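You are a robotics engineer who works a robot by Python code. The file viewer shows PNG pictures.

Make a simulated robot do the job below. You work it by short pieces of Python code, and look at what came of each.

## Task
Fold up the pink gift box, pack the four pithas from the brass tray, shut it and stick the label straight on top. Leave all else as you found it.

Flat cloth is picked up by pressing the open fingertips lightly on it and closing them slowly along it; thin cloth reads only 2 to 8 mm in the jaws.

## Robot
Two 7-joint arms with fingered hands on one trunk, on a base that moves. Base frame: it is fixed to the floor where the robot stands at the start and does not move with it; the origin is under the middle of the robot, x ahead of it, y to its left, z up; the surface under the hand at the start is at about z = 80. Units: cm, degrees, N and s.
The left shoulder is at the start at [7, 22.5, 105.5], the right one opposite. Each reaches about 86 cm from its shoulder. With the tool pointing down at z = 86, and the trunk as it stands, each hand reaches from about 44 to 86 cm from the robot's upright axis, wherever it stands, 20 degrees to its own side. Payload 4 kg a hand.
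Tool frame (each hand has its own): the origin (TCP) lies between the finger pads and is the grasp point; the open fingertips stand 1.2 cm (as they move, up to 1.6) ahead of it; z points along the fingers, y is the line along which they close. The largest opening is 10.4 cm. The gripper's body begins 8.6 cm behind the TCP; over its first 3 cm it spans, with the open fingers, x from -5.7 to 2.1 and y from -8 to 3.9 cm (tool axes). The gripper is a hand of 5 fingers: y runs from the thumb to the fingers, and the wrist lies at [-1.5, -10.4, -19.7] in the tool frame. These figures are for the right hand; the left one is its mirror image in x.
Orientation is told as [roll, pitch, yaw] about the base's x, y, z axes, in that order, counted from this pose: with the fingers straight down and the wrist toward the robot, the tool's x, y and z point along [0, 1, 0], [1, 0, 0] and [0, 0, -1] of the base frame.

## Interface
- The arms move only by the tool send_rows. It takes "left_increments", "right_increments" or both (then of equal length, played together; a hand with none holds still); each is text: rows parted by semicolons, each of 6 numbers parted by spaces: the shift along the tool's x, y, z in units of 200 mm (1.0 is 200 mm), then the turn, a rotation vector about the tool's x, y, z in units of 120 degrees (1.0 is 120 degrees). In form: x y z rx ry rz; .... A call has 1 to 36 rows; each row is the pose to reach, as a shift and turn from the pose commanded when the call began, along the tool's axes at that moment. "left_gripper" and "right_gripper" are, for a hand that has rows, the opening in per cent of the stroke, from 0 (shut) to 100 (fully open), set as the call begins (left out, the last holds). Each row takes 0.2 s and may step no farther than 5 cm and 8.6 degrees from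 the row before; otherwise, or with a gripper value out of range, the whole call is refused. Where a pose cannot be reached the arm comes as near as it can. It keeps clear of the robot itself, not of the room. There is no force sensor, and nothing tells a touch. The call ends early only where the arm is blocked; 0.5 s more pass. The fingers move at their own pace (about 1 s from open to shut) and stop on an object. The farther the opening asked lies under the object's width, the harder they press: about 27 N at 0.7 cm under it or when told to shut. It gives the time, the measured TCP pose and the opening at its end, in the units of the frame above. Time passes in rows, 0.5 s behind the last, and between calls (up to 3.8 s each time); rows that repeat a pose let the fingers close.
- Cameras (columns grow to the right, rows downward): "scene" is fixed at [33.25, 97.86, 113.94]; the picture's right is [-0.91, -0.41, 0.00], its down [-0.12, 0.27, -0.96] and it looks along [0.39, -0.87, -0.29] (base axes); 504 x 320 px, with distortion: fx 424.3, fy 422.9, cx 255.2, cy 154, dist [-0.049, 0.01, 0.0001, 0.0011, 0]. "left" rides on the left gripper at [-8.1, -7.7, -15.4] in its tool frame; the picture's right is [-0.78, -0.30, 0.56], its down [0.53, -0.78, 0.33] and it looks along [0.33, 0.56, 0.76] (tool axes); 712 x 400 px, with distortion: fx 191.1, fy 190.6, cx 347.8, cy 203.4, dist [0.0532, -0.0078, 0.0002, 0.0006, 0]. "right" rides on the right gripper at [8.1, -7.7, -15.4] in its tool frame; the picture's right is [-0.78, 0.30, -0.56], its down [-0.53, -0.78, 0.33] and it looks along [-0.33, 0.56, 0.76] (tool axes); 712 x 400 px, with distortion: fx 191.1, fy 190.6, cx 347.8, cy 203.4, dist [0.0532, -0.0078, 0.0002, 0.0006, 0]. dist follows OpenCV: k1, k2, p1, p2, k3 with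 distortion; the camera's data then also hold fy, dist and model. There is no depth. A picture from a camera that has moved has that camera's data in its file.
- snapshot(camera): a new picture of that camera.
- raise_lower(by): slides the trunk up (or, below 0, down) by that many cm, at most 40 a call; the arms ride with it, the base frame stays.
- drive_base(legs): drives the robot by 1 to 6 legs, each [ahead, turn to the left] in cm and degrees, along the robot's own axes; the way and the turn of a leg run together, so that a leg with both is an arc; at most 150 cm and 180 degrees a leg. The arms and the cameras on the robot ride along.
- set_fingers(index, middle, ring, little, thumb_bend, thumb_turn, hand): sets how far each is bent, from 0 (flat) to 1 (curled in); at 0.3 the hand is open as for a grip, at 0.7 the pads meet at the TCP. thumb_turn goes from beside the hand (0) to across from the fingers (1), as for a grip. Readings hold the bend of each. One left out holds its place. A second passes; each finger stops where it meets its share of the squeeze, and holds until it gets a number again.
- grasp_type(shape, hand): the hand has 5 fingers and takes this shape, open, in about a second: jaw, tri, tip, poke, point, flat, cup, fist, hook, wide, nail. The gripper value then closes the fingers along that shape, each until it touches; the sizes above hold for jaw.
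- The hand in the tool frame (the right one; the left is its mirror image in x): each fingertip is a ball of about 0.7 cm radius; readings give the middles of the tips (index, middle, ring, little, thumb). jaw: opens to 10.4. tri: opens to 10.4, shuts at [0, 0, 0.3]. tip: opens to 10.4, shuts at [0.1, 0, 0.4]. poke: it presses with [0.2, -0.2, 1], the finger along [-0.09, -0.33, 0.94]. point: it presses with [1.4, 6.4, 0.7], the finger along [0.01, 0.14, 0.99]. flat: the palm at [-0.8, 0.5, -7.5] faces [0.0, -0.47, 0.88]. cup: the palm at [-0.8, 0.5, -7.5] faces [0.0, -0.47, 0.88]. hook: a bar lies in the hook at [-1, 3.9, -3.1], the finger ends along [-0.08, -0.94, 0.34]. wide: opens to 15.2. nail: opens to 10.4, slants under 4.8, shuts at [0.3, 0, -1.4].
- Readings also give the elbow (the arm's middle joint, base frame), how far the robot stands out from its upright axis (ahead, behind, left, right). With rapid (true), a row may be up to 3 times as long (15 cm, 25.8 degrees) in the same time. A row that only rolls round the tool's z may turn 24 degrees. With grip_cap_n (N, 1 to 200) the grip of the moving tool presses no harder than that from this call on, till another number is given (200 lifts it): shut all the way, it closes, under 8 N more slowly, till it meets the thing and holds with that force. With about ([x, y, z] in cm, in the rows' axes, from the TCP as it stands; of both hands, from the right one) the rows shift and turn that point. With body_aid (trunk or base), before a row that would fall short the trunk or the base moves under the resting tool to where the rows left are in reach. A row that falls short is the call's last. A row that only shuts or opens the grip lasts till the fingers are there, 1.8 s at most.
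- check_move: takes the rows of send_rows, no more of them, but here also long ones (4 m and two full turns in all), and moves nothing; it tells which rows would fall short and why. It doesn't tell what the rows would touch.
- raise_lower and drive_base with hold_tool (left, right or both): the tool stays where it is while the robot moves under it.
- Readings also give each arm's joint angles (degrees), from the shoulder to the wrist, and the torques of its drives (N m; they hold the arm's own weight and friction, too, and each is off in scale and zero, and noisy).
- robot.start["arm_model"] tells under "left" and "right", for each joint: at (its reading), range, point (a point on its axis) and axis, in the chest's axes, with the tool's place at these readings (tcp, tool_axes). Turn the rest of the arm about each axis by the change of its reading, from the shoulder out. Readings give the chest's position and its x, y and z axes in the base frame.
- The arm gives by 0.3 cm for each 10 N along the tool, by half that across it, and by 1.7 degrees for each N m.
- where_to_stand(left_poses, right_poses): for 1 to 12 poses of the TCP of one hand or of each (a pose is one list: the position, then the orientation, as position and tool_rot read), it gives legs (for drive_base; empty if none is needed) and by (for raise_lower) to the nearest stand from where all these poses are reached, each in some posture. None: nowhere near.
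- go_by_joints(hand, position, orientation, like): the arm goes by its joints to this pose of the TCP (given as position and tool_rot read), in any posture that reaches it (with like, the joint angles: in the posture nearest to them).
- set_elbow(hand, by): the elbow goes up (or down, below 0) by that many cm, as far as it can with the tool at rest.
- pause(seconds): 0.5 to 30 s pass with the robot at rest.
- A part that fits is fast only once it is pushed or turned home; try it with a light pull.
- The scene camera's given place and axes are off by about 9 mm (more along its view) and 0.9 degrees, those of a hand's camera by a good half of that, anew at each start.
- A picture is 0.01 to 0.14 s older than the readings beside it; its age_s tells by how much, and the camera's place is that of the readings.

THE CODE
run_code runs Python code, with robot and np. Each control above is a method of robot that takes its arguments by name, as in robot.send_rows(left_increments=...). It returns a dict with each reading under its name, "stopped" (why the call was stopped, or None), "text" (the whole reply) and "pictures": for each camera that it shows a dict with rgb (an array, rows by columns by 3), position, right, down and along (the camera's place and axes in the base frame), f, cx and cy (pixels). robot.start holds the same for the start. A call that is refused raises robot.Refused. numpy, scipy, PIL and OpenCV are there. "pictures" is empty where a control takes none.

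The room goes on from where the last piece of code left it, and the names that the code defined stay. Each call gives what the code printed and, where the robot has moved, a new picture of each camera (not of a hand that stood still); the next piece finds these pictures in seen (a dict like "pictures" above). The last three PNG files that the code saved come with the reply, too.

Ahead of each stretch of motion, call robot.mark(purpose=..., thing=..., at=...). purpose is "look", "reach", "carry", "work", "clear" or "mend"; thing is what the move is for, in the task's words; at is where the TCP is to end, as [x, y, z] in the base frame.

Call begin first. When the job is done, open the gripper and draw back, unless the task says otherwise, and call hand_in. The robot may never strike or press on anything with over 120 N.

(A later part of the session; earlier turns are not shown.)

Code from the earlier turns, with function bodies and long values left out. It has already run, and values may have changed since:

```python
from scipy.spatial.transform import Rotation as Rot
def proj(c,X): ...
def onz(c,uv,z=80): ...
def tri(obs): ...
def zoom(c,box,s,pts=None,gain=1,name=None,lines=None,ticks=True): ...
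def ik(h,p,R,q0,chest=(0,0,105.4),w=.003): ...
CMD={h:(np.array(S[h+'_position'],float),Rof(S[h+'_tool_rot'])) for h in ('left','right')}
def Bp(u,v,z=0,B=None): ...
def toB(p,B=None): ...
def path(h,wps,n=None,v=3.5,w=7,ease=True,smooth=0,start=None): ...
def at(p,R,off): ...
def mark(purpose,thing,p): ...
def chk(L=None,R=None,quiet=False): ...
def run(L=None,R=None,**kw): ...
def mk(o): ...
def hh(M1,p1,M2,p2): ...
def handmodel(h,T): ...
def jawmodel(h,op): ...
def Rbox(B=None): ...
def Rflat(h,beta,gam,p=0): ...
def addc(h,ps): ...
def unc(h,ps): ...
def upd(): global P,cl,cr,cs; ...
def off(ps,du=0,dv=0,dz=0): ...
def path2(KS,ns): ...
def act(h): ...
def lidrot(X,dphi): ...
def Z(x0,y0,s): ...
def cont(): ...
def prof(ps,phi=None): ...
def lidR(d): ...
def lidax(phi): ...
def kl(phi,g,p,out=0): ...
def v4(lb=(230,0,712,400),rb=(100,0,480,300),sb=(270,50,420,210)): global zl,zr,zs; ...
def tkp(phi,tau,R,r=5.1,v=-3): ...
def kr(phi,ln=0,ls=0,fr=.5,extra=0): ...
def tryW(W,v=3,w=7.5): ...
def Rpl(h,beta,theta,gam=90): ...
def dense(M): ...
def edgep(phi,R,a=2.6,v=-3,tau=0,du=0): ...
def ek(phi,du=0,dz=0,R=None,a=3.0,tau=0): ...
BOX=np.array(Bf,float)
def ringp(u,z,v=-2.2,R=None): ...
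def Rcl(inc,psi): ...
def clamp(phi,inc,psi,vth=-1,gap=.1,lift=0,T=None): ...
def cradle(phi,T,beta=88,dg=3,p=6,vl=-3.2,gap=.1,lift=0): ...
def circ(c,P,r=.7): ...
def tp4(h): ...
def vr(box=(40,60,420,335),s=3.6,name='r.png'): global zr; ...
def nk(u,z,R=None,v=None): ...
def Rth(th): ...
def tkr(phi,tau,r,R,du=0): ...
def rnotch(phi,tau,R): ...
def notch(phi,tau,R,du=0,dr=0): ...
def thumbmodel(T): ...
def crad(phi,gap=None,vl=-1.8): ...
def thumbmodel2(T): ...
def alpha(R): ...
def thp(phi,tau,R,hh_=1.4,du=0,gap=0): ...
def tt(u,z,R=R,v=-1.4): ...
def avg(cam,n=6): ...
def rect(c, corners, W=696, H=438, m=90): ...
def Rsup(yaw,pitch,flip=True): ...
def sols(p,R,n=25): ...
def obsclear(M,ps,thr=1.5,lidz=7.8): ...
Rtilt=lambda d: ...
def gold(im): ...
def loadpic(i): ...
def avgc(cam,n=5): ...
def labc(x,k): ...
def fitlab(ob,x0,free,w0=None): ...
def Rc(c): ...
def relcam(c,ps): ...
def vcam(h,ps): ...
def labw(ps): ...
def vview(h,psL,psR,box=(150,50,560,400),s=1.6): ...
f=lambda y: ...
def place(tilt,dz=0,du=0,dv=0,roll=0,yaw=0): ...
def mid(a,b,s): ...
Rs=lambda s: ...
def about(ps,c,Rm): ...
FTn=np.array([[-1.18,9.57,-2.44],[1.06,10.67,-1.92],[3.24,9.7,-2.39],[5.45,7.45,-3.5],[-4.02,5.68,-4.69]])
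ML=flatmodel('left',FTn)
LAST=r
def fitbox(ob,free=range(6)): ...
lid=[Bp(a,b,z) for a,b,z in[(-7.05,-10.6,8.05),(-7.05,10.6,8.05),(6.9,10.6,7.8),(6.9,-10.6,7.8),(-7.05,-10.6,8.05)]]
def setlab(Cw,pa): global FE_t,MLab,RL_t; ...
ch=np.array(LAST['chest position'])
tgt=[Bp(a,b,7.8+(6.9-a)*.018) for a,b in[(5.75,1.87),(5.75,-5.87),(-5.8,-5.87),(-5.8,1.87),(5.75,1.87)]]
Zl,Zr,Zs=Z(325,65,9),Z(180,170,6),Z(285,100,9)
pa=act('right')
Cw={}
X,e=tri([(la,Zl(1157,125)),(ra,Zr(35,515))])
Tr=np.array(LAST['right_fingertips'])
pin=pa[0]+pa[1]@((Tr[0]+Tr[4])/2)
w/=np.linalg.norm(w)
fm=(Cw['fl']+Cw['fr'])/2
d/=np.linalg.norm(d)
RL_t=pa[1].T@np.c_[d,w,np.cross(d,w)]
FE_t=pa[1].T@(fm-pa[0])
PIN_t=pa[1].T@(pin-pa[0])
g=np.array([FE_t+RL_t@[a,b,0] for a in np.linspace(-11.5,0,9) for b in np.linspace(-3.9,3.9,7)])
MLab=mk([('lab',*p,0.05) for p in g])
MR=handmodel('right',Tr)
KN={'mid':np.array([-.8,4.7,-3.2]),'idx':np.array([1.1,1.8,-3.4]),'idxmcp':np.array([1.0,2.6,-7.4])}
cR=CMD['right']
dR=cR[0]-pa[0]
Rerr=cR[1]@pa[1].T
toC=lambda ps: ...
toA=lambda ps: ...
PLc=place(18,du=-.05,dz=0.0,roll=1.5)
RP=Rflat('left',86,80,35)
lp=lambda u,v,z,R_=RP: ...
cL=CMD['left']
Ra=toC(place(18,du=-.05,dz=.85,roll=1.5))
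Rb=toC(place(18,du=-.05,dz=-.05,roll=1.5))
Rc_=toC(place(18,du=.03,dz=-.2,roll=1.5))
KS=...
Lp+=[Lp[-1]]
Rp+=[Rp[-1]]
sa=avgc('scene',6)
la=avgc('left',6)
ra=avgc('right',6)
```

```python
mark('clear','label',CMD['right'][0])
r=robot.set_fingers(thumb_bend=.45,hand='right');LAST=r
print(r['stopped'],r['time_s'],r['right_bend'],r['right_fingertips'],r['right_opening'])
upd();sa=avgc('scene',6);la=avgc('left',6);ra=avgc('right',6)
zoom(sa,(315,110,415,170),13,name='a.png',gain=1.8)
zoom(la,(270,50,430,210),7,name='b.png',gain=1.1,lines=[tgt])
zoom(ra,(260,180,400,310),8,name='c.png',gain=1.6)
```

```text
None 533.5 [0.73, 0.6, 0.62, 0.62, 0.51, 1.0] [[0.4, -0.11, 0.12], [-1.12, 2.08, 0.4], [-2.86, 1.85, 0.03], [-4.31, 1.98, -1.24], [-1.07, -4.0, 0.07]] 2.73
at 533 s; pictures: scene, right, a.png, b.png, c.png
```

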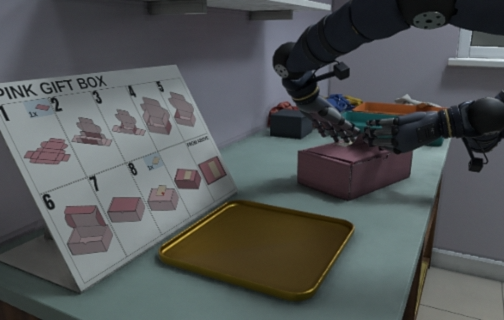

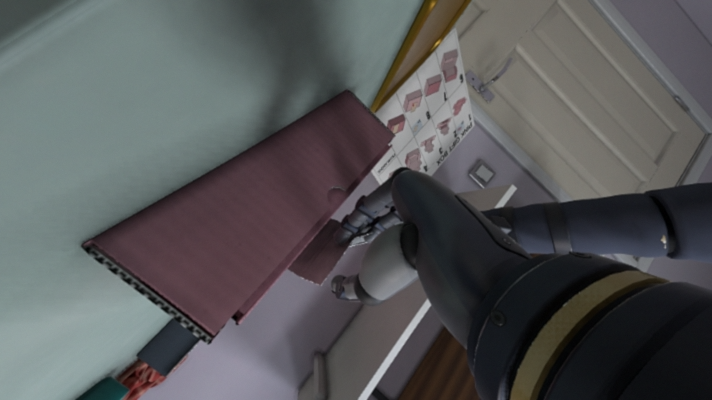

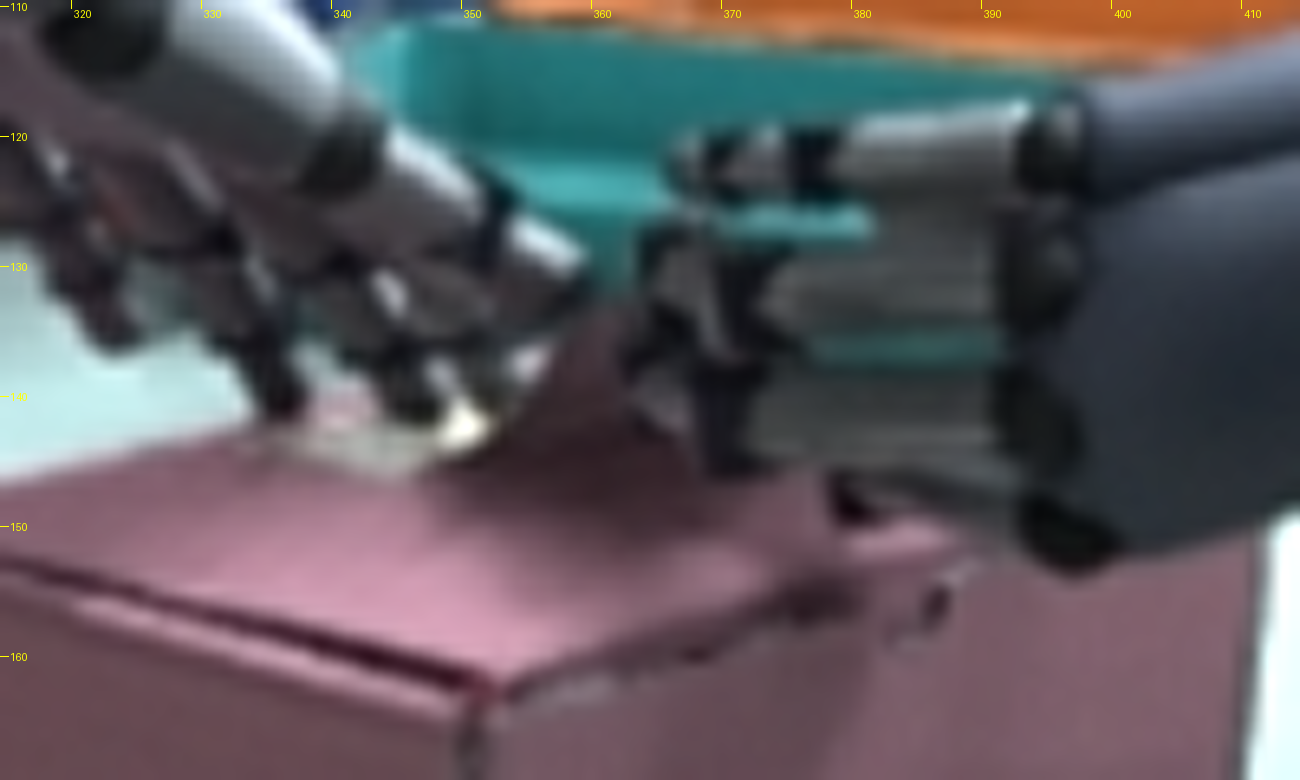

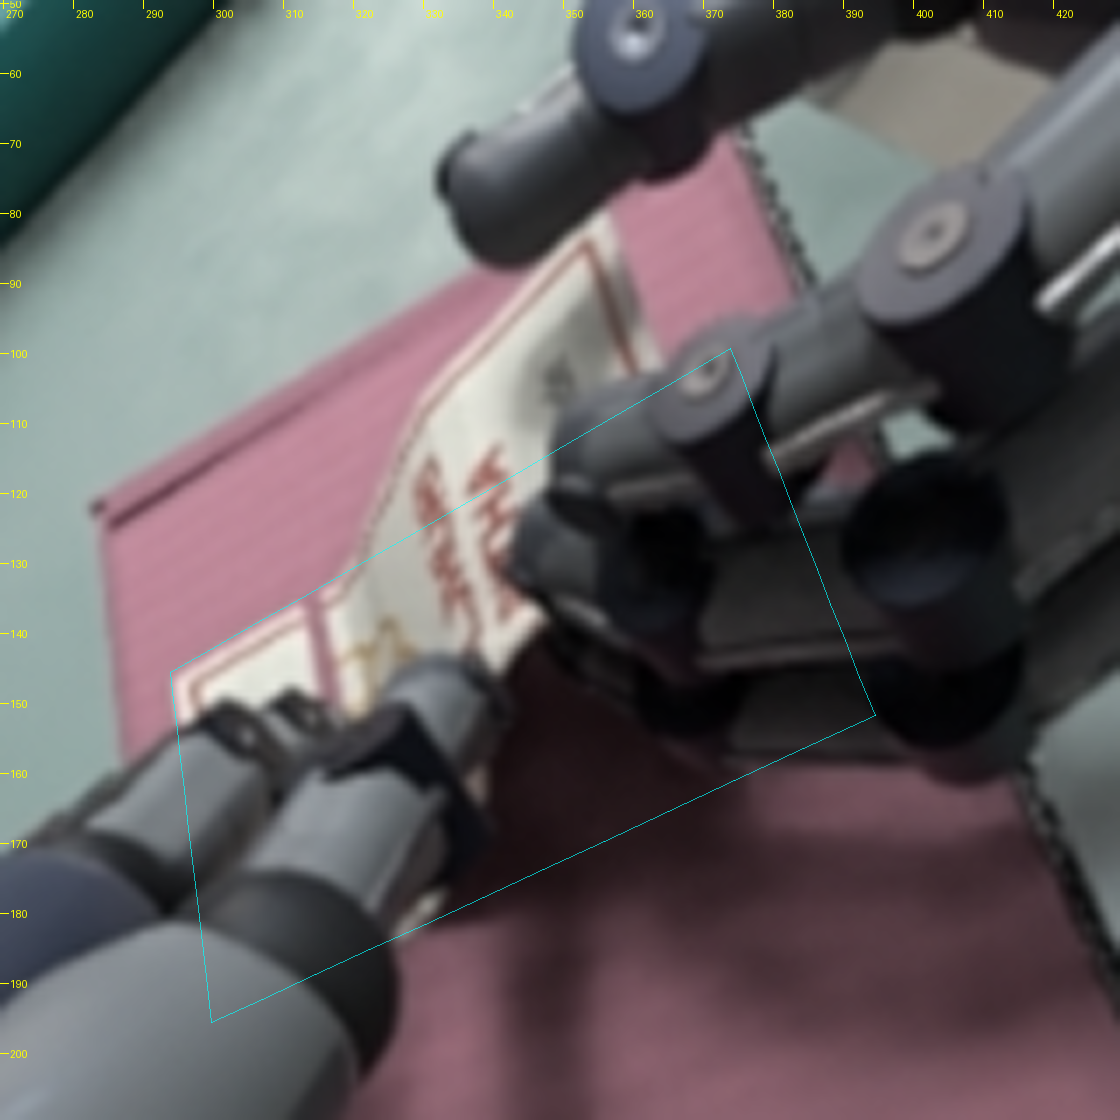

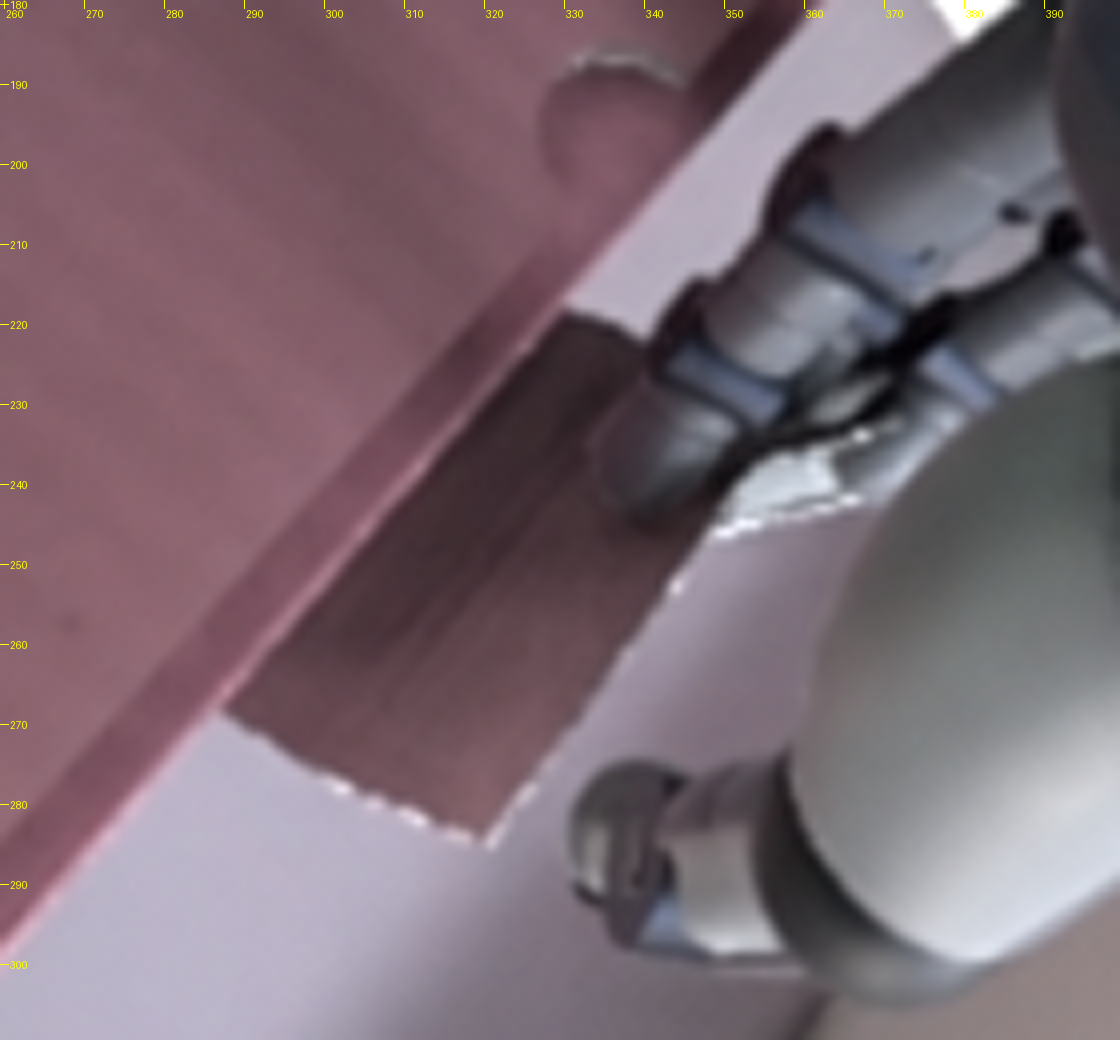

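```python
cR=CMD['right']
Rp=[off(cR,-a,0,0) for a in(.2,.6,1.0,1.4,1.8,2.0)]
mark('clear','label',Rp[-1][0])
r=run(None,Rp);print(r['left_position'],r['left_fingertips'][1])
upd();sa=avgc('scene',6);la=avgc('left',6);ra=avgc('right',6)
zoom(sa,(285,100,425,210),9,name='a.png',gain=1.5)
zoom(la,(270,50,480,310),5,name='b.png',gain=1.2,lines=[lid,tgt])
zoom(ra,(240,170,400,320),7,name='c.png',gain=1.6)
```

```text
t 535.9 chest [-2.3, 0.09, 114.5]
right pos [45.07  4.   90.84] err [ 0.06 -0.12 -0.  ] rot err [-0.18  0.01 -0.19] open 2.73 fingers elbow [23.9, -23.8, 87.59]
   q [34.1, 5.8, -78.4, 114.9, -36.7, -92.2, -30.3] tq [9.71, -3.39, 4.04, 4.43, -0.93, 0.76, -0.05]
   bend [0.73, 0.6, 0.62, 0.62, 0.49, 1.0] tips [[0.5, -0.04, -0.01], [-1.12, 2.08, 0.4], [-2.86, 1.85, 0.03], [-4.31, 1.98, -1.24], [-0.91, -4.03, 0.23]]
   tips in box [[-6.17, -1.01, 10.45], [-5.37, 1.4, 11.38], [-5.48, 1.66, 13.15], [-6.5, 2.29, 14.67], [-5.99, -4.51, 12.84]]
[55.52, 9.58, 87.58] [1.02, 10.61, -1.86]
at 536 s; pictures: scene, right, a.png, b.png, c.png
```

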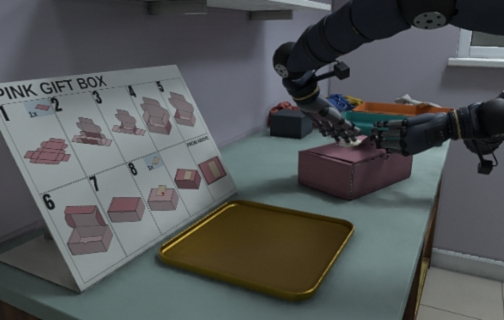

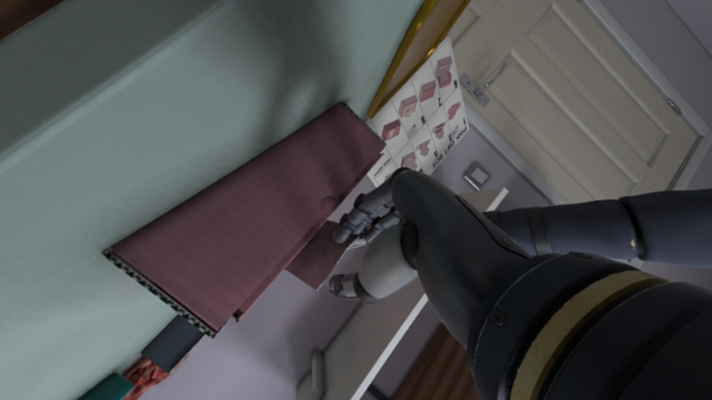

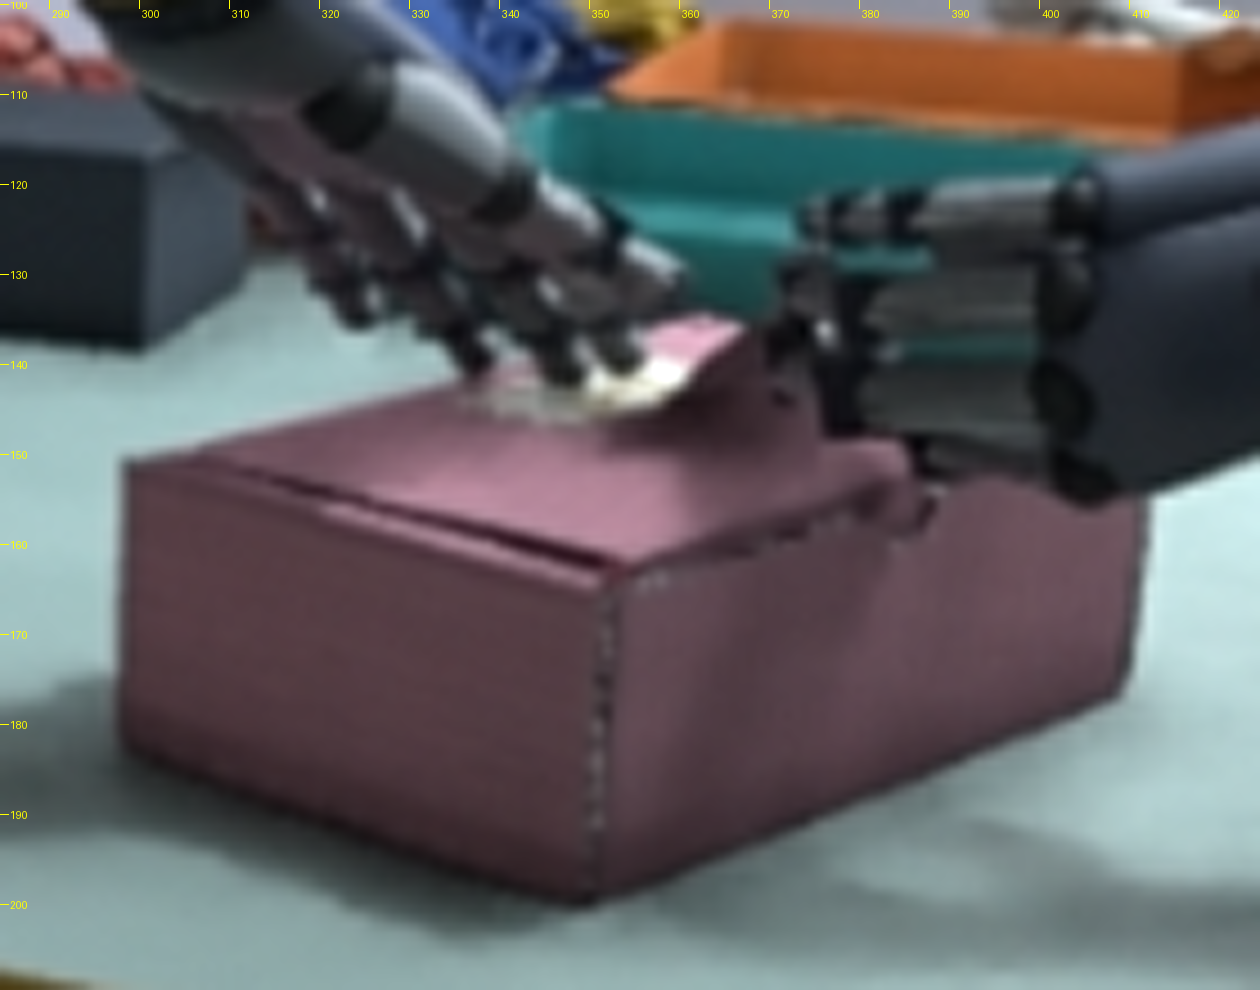

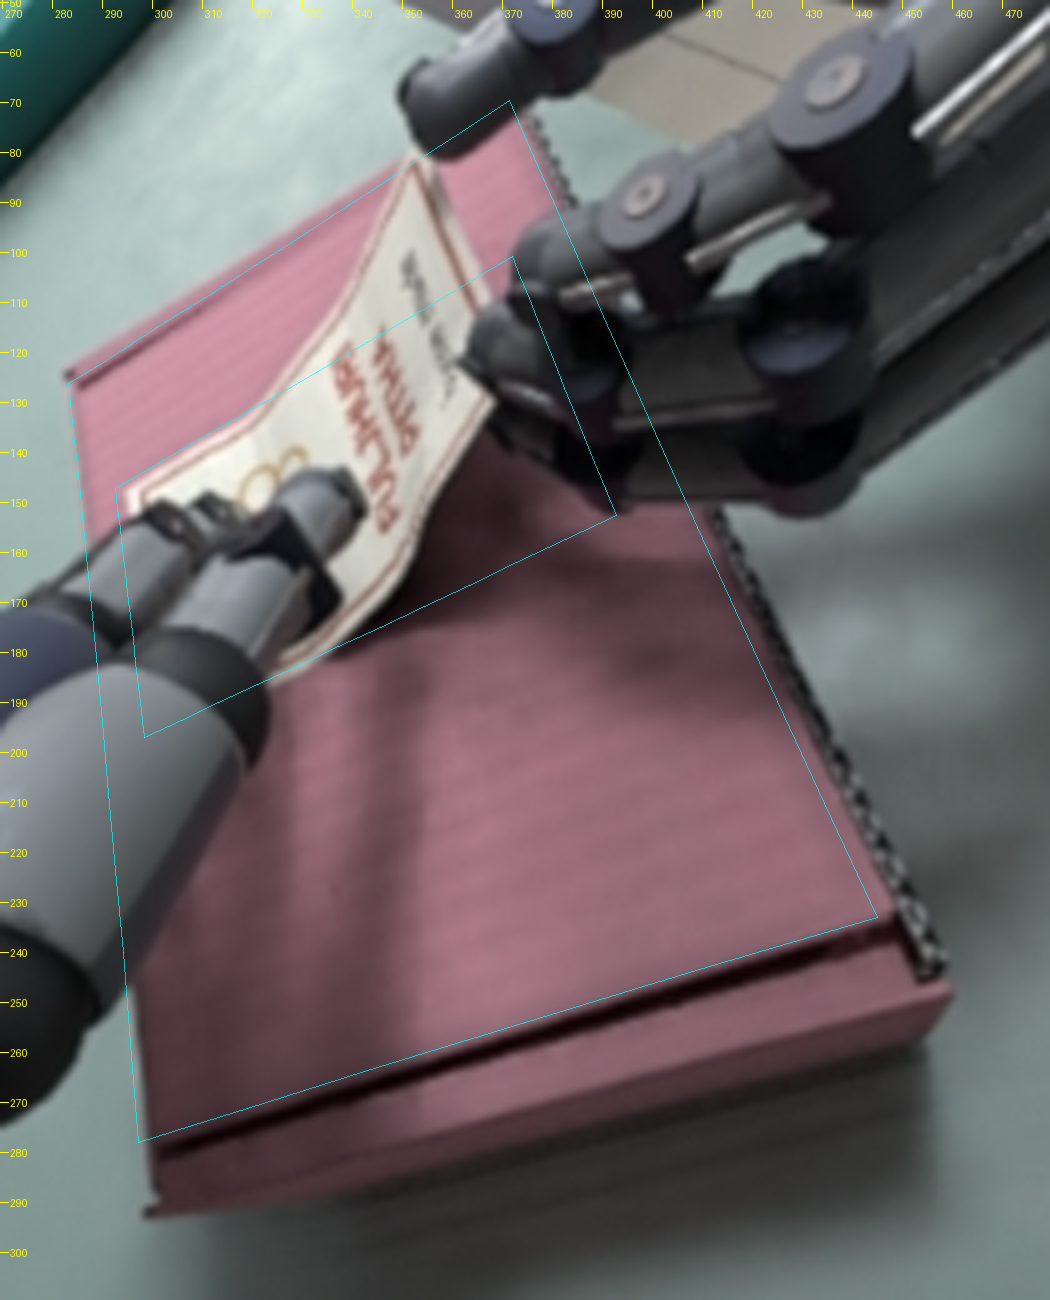

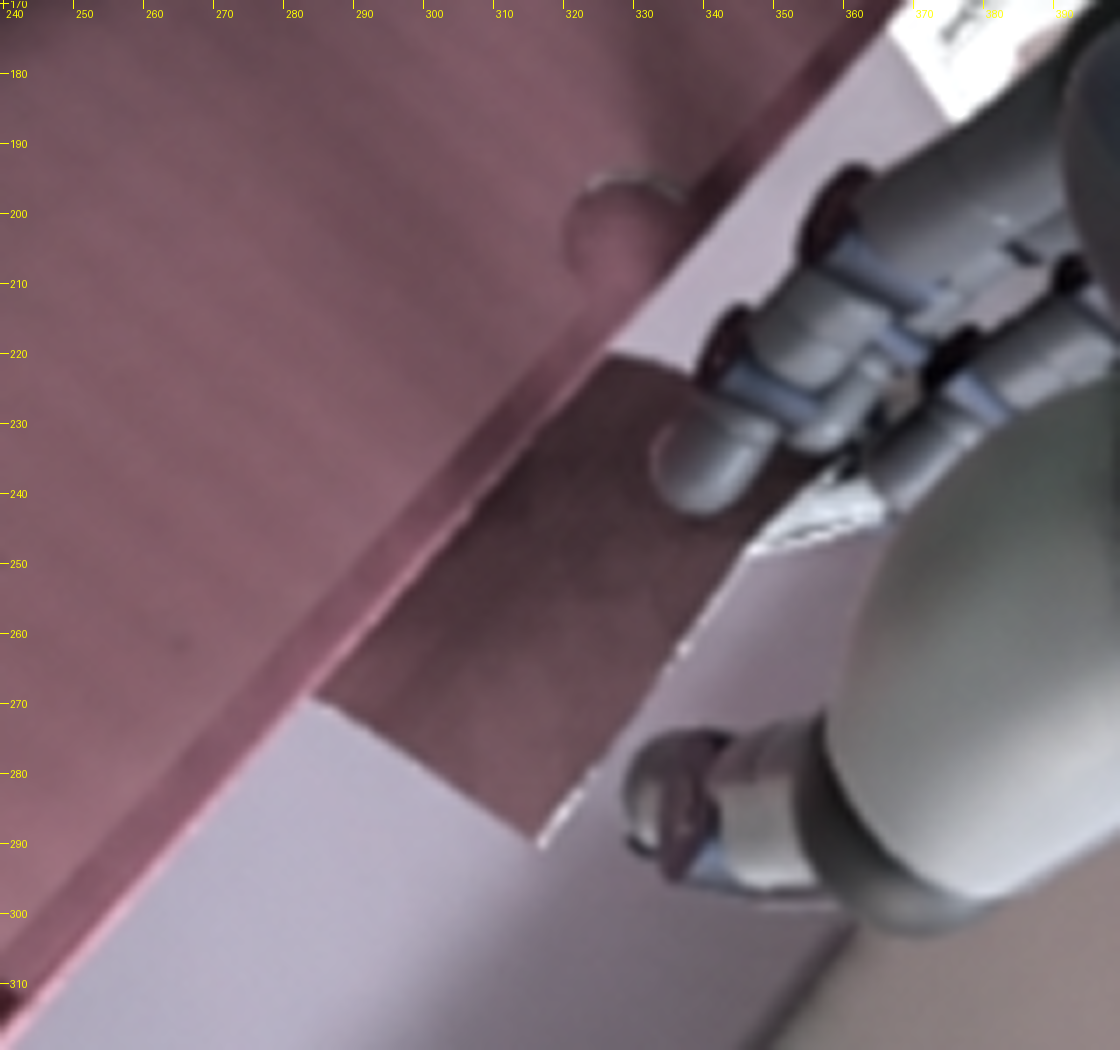

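```python
cR=CMD['right']
Rp=[off(cR,-a,0,0) for a in(.25,.7,1.2,1.7,2.2,2.5)]
mark('clear','label',Rp[-1][0])
r=run(None,Rp);print(r['left_position'],r['left_fingertips'][1])
upd();sa=avgc('scene',6);la=avgc('left',6);ra=avgc('right',6)
zoom(sa,(285,100,425,210),9,name='a.png',gain=1.5)
zoom(la,(270,50,480,310),5,name='b.png',gain=1.2,lines=[lid,tgt])
zoom(ra,(240,170,400,320),7,name='c.png',gain=1.6)
```

```text
t 537.6 chest [-2.3, 0.09, 114.5]
right pos [42.83  5.   90.83] err [ 0.09 -0.17 -0.01] rot err [-0.18  0.01 -0.19] open 2.73 fingers elbow [22.99, -22.87, 87.04]
   q [32.5, 3.6, -80.7, 115.5, -39.5, -94.9, -30.8] tq [8.9, -4.92, 3.7, 3.95, -0.89, 0.68, -0.08]
   bend [0.73, 0.6, 0.62, 0.62, 0.49, 1.0] tips [[0.5, -0.04, -0.01], [-1.12, 2.08, 0.4], [-2.86, 1.85, 0.03], [-4.31, 1.98, -1.24], [-0.91, -4.03, 0.23]]
   tips in box [[-8.62, -1.04, 10.44], [-7.82, 1.37, 11.37], [-7.93, 1.63, 13.14], [-8.95, 2.26, 14.66], [-8.45, -4.54, 12.83]]
[55.51, 9.56, 87.58] [1.12, 10.58, -1.88]
at 538 s; pictures: scene, right, a.png, b.png, c.png
```

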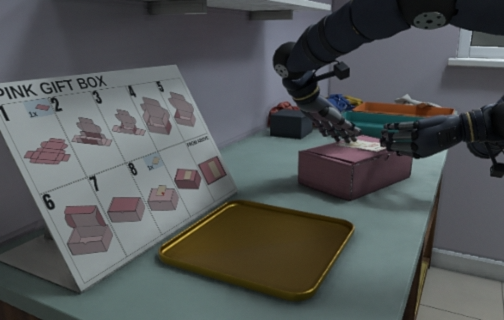

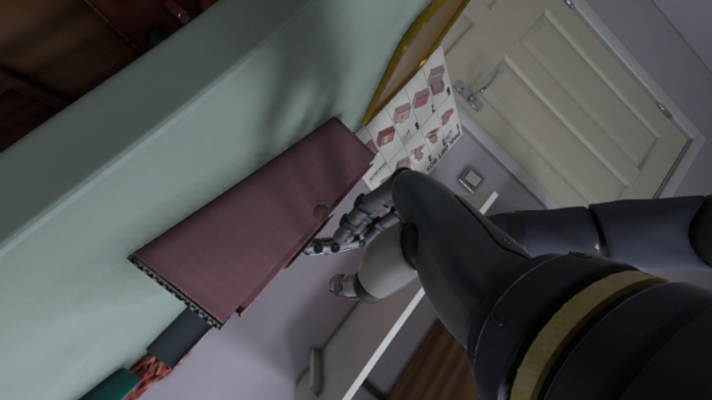

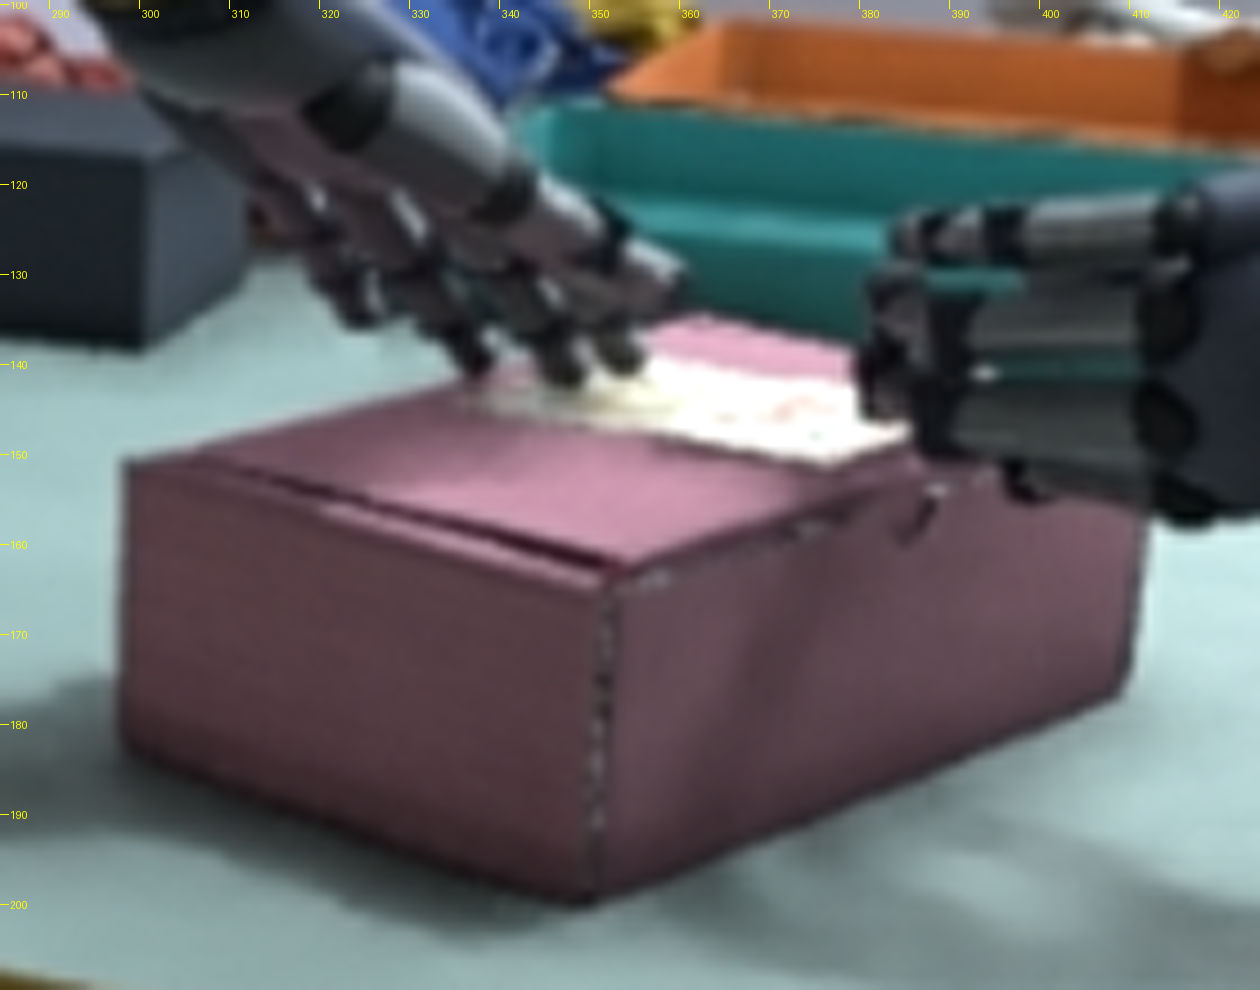

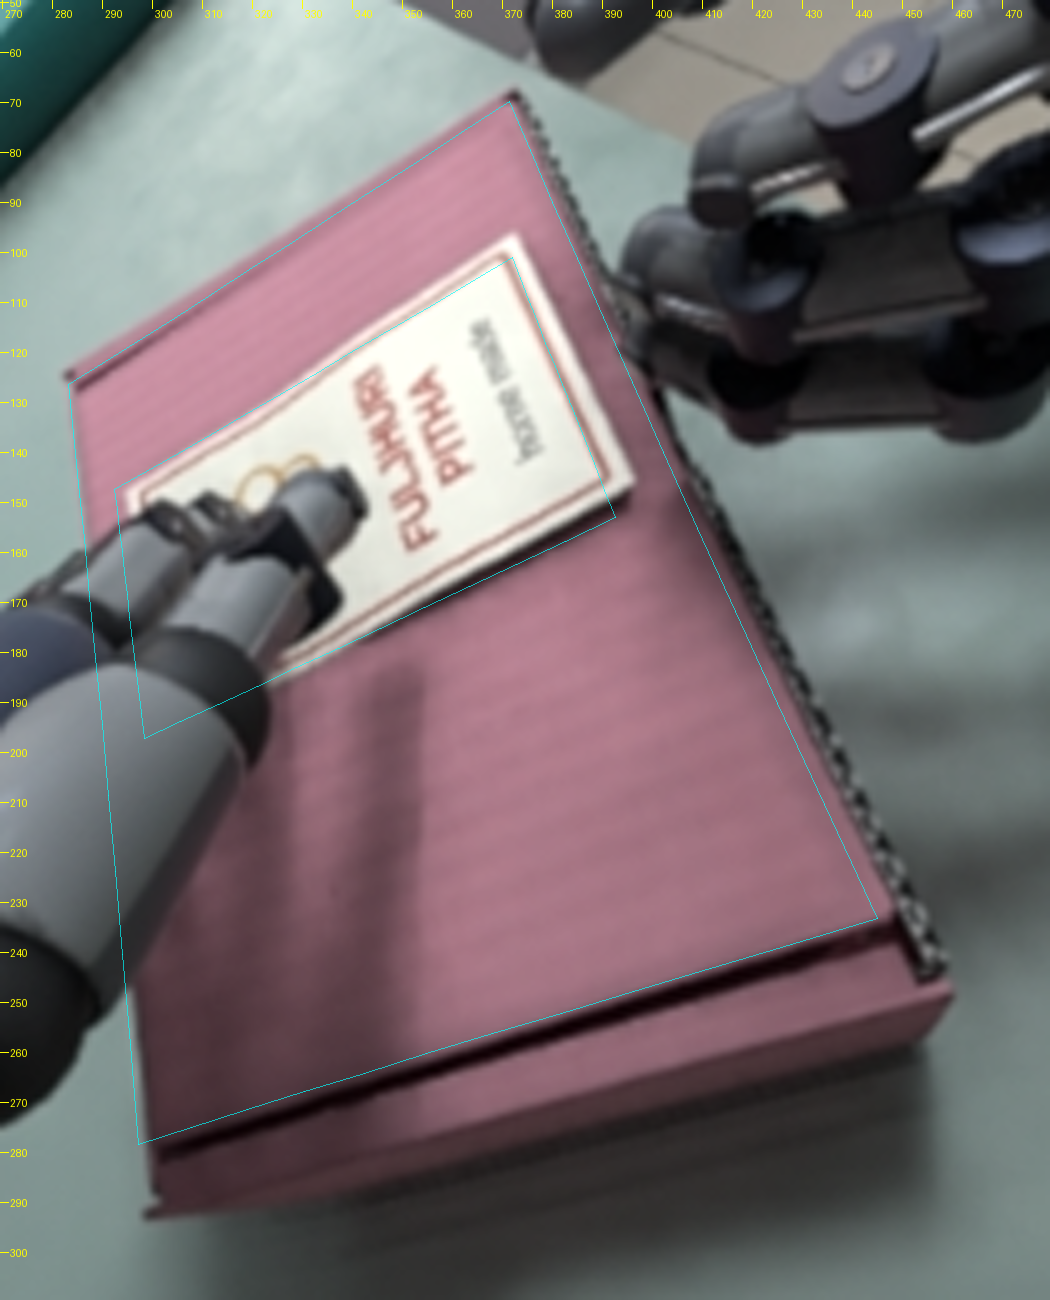

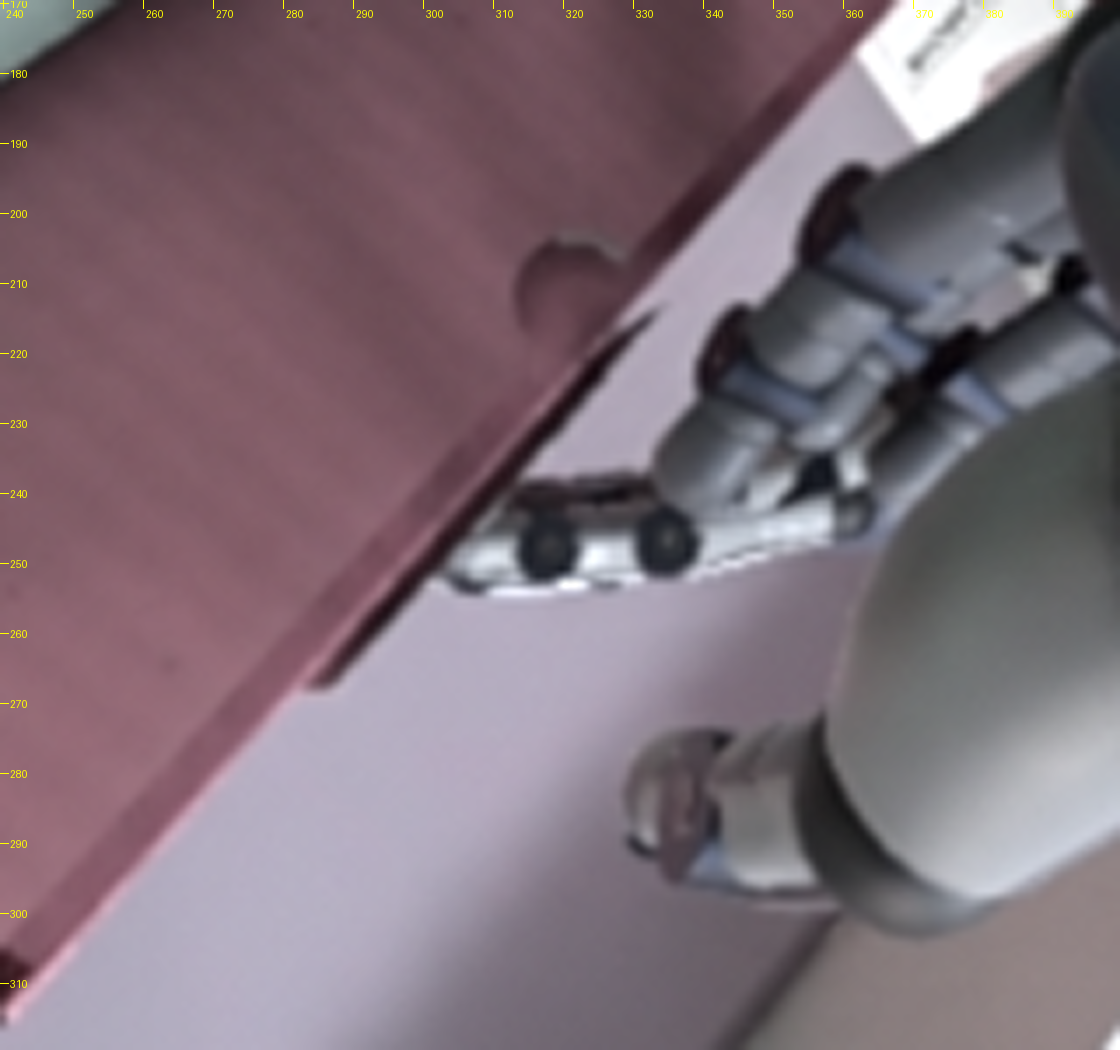

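```python
la=avgc('left',8);Zl,Zr,Zs=Z(270,50,5),Z(240,170,7),Z(285,100,9)
obx=[(la,'br',Zl(62,372)),(la,'bl',Zl(141,1217)),(la,'fl',Zl(953,995)),(la,'fr',Zl(518,88)),(sa,'bl',Zs(124,461)),(sa,'bl0',Zs(119,746)),(sa,'fl',Zs(600,592)),(sa,'fl0',Zs(586,908)),(sa,'fr0',Zs(1124,695))]
fitbox(obx,[0,1,5]);xb=fitbox(obx[:4],[0,1,5])
c0=Bp(xb[0],xb[1],0);BOX[0],BOX[1],BOX[3]=float(c0[0]),float(c0[1]),BOX[3]+float(xb[2]);print(BOX)
print('fr',toB(onz(la,Zl(124,492),79.92+7.83)).round(2),'left edge',toB(onz(la,Zl(275,685),79.92+7.9)).round(2))
for k,a,b in(('nr',Zl(516,231),Zr(322,690)),('nl',Zl(637,485),Zr(668,305))):
    X,e=tri([(la,a),(ra,b)]);print(k,toB(X).round(2),e)
```

```text
box [-0.2   0.07  0.33] [0.8 0.3 0.5 1.6 1.  1.3 0.5 1.6 0.7]
box [-0.17  0.1   0.3 ] [0.6 0.4 0.2 1.3]
[ 50.82   2.38  79.92 -24.53]
fr [ 5.61 -5.74  7.83] left edge [2.34 1.94 7.9 ]
nr [-5.94 -6.16  8.56] [array([-0.4, -1.1]), array([-0.2, -1.3])]
nl [-6.12  1.61  8.68] [array([-1.3, -1.3]), array([ 0.2, -1.5])]
at 538 s; pictures: none, as the robot has not moved
```

```python
cL,cR=CMD['left'],CMD['right']
print(toB(unc('left',cL)[0]+cL[1]@FTn[1]))
zc=lambda u,o=.85:7.8+(6.9-u)*.018+.75-o
lq=lambda u,v,z:addc('left',at(Bp(u,v,z),cL[1],FTn[1]))
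Ll=path('left',[lq(4.2,-4.7,zc(4.2)),lq(3.3,-3.6,zc(3.3)),lq(3.2,.7,zc(3.2))],n=11,smooth=.1)
RR=(Bp(-3.5,-24,21),Rot.from_euler('z',22,degrees=True).as_matrix()@cR[1])
Rr_=path('right',[off(cR,-1.5,-4,4.5),RR],n=11,smooth=1.5)
chk(Ll,Rr_)
MRo=jawmodel('right',10.4)
for a,b in zip(Ll,Rr_): print(toB(unc('left',a)[0]+a[1]@FTn[1]).round(1),b[0].round(1),hh(ML,a,MRo,b)[0],obsclear(MRo,b,4,8.1))
```

```text
[ 4.26 -1.82  7.55]
11 rows: right hand would fall short: row 6, 7, 8, 9, 10, 11 (row 6: joint 4 at its end (1 is at the shoulder); short by 2.6 cm and 3.0 degrees; the last pose is in reach with the trunk moved by 15.0 cm; with body_aid the robot looks for a place from which the rows are in reach)
[ 4.3 -2.3  7.6] [42.   4.5 91.9] 6.2 {'box-idx': 2.4}
[ 4.2 -3.2  7.6] [40.8  2.9 93.7] 7.4 {}
[ 4.2 -4.1  7.7] [40.   0.8 95.1] 8.1 {}
[ 4.  -4.5  7.8] [39.4 -1.5 96.2] 9.1 {}
[ 3.5 -3.8  7.8] [39.1 -4.1 97.1] 10.9 {}
[ 3.3 -3.   7.8] [38.8 -6.9 97.8] 13.2 {}
[ 3.3 -2.1  7.8] [38.5 -9.6 98.6] 16.0 {}
[ 3.2 -1.2  7.8] [ 38.3 -12.3  99.3] 19.0 {}
[ 3.2 -0.3  7.8] [ 38.  -15.  100.1] 21.9 {}
[3.2 0.4 7.8] [ 37.8 -17.1 100.7] 24.2 {}
[3.2 0.7 7.8] [ 37.7 -18.  100.9] 25.3 {}
at 538 s; pictures: scene
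```

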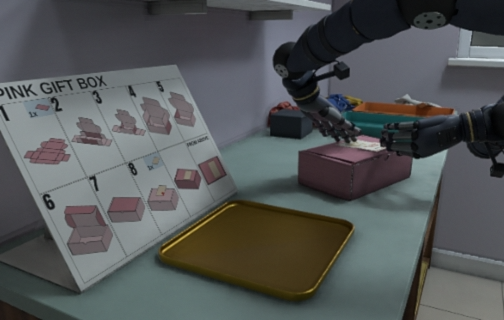

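```python
for tp,yw in(([49,-24,99],10),([47,-22,98],0),([52,-24,99],20)):
    RR=(np.array(tp,float),Rot.from_euler('z',yw,degrees=True).as_matrix()@cR[1])
    Rr_=path('right',[off(cR,-.8,-4.5,4.2),RR],n=11,smooth=1.5)
    print(tp,yw,chk(Ll,Rr_),ik('right',*RR,np.array(LAST['right_joint angles']),chest=ch)[0].round(0),min(hh(ML,a,MRo,b)[0] for a,b in zip(Ll,Rr_)),[obsclear(MRo,b,4,8.1) for b in Rr_])
```

```text
11 rows: right hand would fall short: row 7, 8, 9 (row 7: joint 4 at its end (1 is at the shoulder); short by 1.2 cm and 1.0 degrees; another posture of the arm reaches the last pose; with body_aid the robot looks for a place from which the rows are in reach)
[49, -24, 99] 10 False [ 44.  74. -63. 142.  -3. -51. -19.] 6.2 [{'box-idx': 2.5}, {}, {}, {}, {}, {}, {}, {}, {}, {}, {}]
11 rows: right hand would fall short: row 8, 9, 10, 11 (row 8: joint 4 at its end (1 is at the shoulder); short by 1.1 cm and 0.0 degrees; the last pose is in reach with the trunk moved by 5.0 cm; with body_aid the robot looks for a place from which the rows are in reach)
[47, -22, 98] 0 False [ 36.  58. -60. 144. -11. -74. -23.] 6.2 [{'box-idx': 2.4}, {}, {}, {}, {}, {}, {}, {}, {}, {}, {}]
11 rows: every row is in reach
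[52, -24, 99] 20 True [ 50.  77. -67. 133.   4. -31. -23.] 6.3 [{'box-idx': 2.5}, {}, {}, {}, {}, {}, {}, {}, {}, {}, {}]
at 538 s; pictures: scene
```

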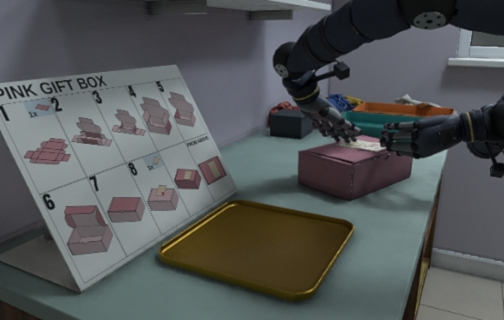

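```python
mark('work','label',Ll[-1][0])
r=run(Ll,Rr_,rg=100)
upd();sa=avgc('scene',6);la=avgc('left',6)
lid=[Bp(a,b,z) for a,b,z in[(-7.05,-10.6,8.05),(-7.05,10.6,8.05),(6.9,10.6,7.8),(6.9,-10.6,7.8),(-7.05,-10.6,8.05)]]
tgt=[Bp(a,b,7.8+(6.9-a)*.018) for a,b in[(5.75,1.87),(5.75,-5.87),(-5.8,-5.87),(-5.8,1.87),(5.75,1.87)]]
zoom(sa,(285,100,425,210),9,name='a.png',gain=1.2)
zoom(la,(260,30,470,290),5,name='b.png',gain=1.1,lines=[lid,tgt])
```

```text
t 540.4 chest [-2.15, -0.01, 114.49]
left pos [55.65 12.1  87.67] err [-0.26 -0.31  0.58] rot err [-1.26 -0.09 -0.29] open 9.61 flat elbow [36.32, 32.59, 118.64]
   q [99.0, 20.8, -124.4, 59.3, -31.1, 70.3, 95.6] tq [16.46, 0.08, 2.99, -2.47, -0.6, -0.09, 0.21]
   bend [0.0, 0.0, 0.0, 0.0, 0.7, 0.0] tips [[-1.2, 9.53, -2.49], [0.91, 10.75, -2.0], [3.29, 9.75, -2.31], [5.44, 7.54, -3.58], [-4.0, 5.66, -4.69]]
   tips in box [[0.91, 1.08, 9.4], [3.07, 0.25, 8.51], [5.31, 1.58, 8.6], [7.28, 3.99, 9.78], [-2.06, 4.28, 12.34]]
right pos [ 52.06 -24.41  98.94] err [ 0.06 -0.41 -0.06] rot err [ 0.06  0.1  -0.14] open 9.49 jaw elbow [12.07, -53.97, 107.72]
   q [37.7, 75.6, -52.6, 133.2, 9.4, -30.6, -30.6] tq [7.44, 7.58, 6.86, 1.65, -0.43, 0.65, -0.04]
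   bend [0.31, 0.3, 0.3, 0.32, 0.35, 0.97] tips [[0.58, 5.79, 0.35], [-1.13, 5.89, 0.48], [-2.66, 5.96, -0.03], [-4.19, 5.68, -1.8], [0.06, -5.91, 0.14]]
   tips in box [[11.04, -18.56, 16.89], [11.25, -17.95, 18.48], [10.83, -17.56, 19.99], [9.3, -17.79, 21.76], [13.91, -29.33, 20.5]]
at 542 s; pictures: scene, right, left, a.png, b.png
```

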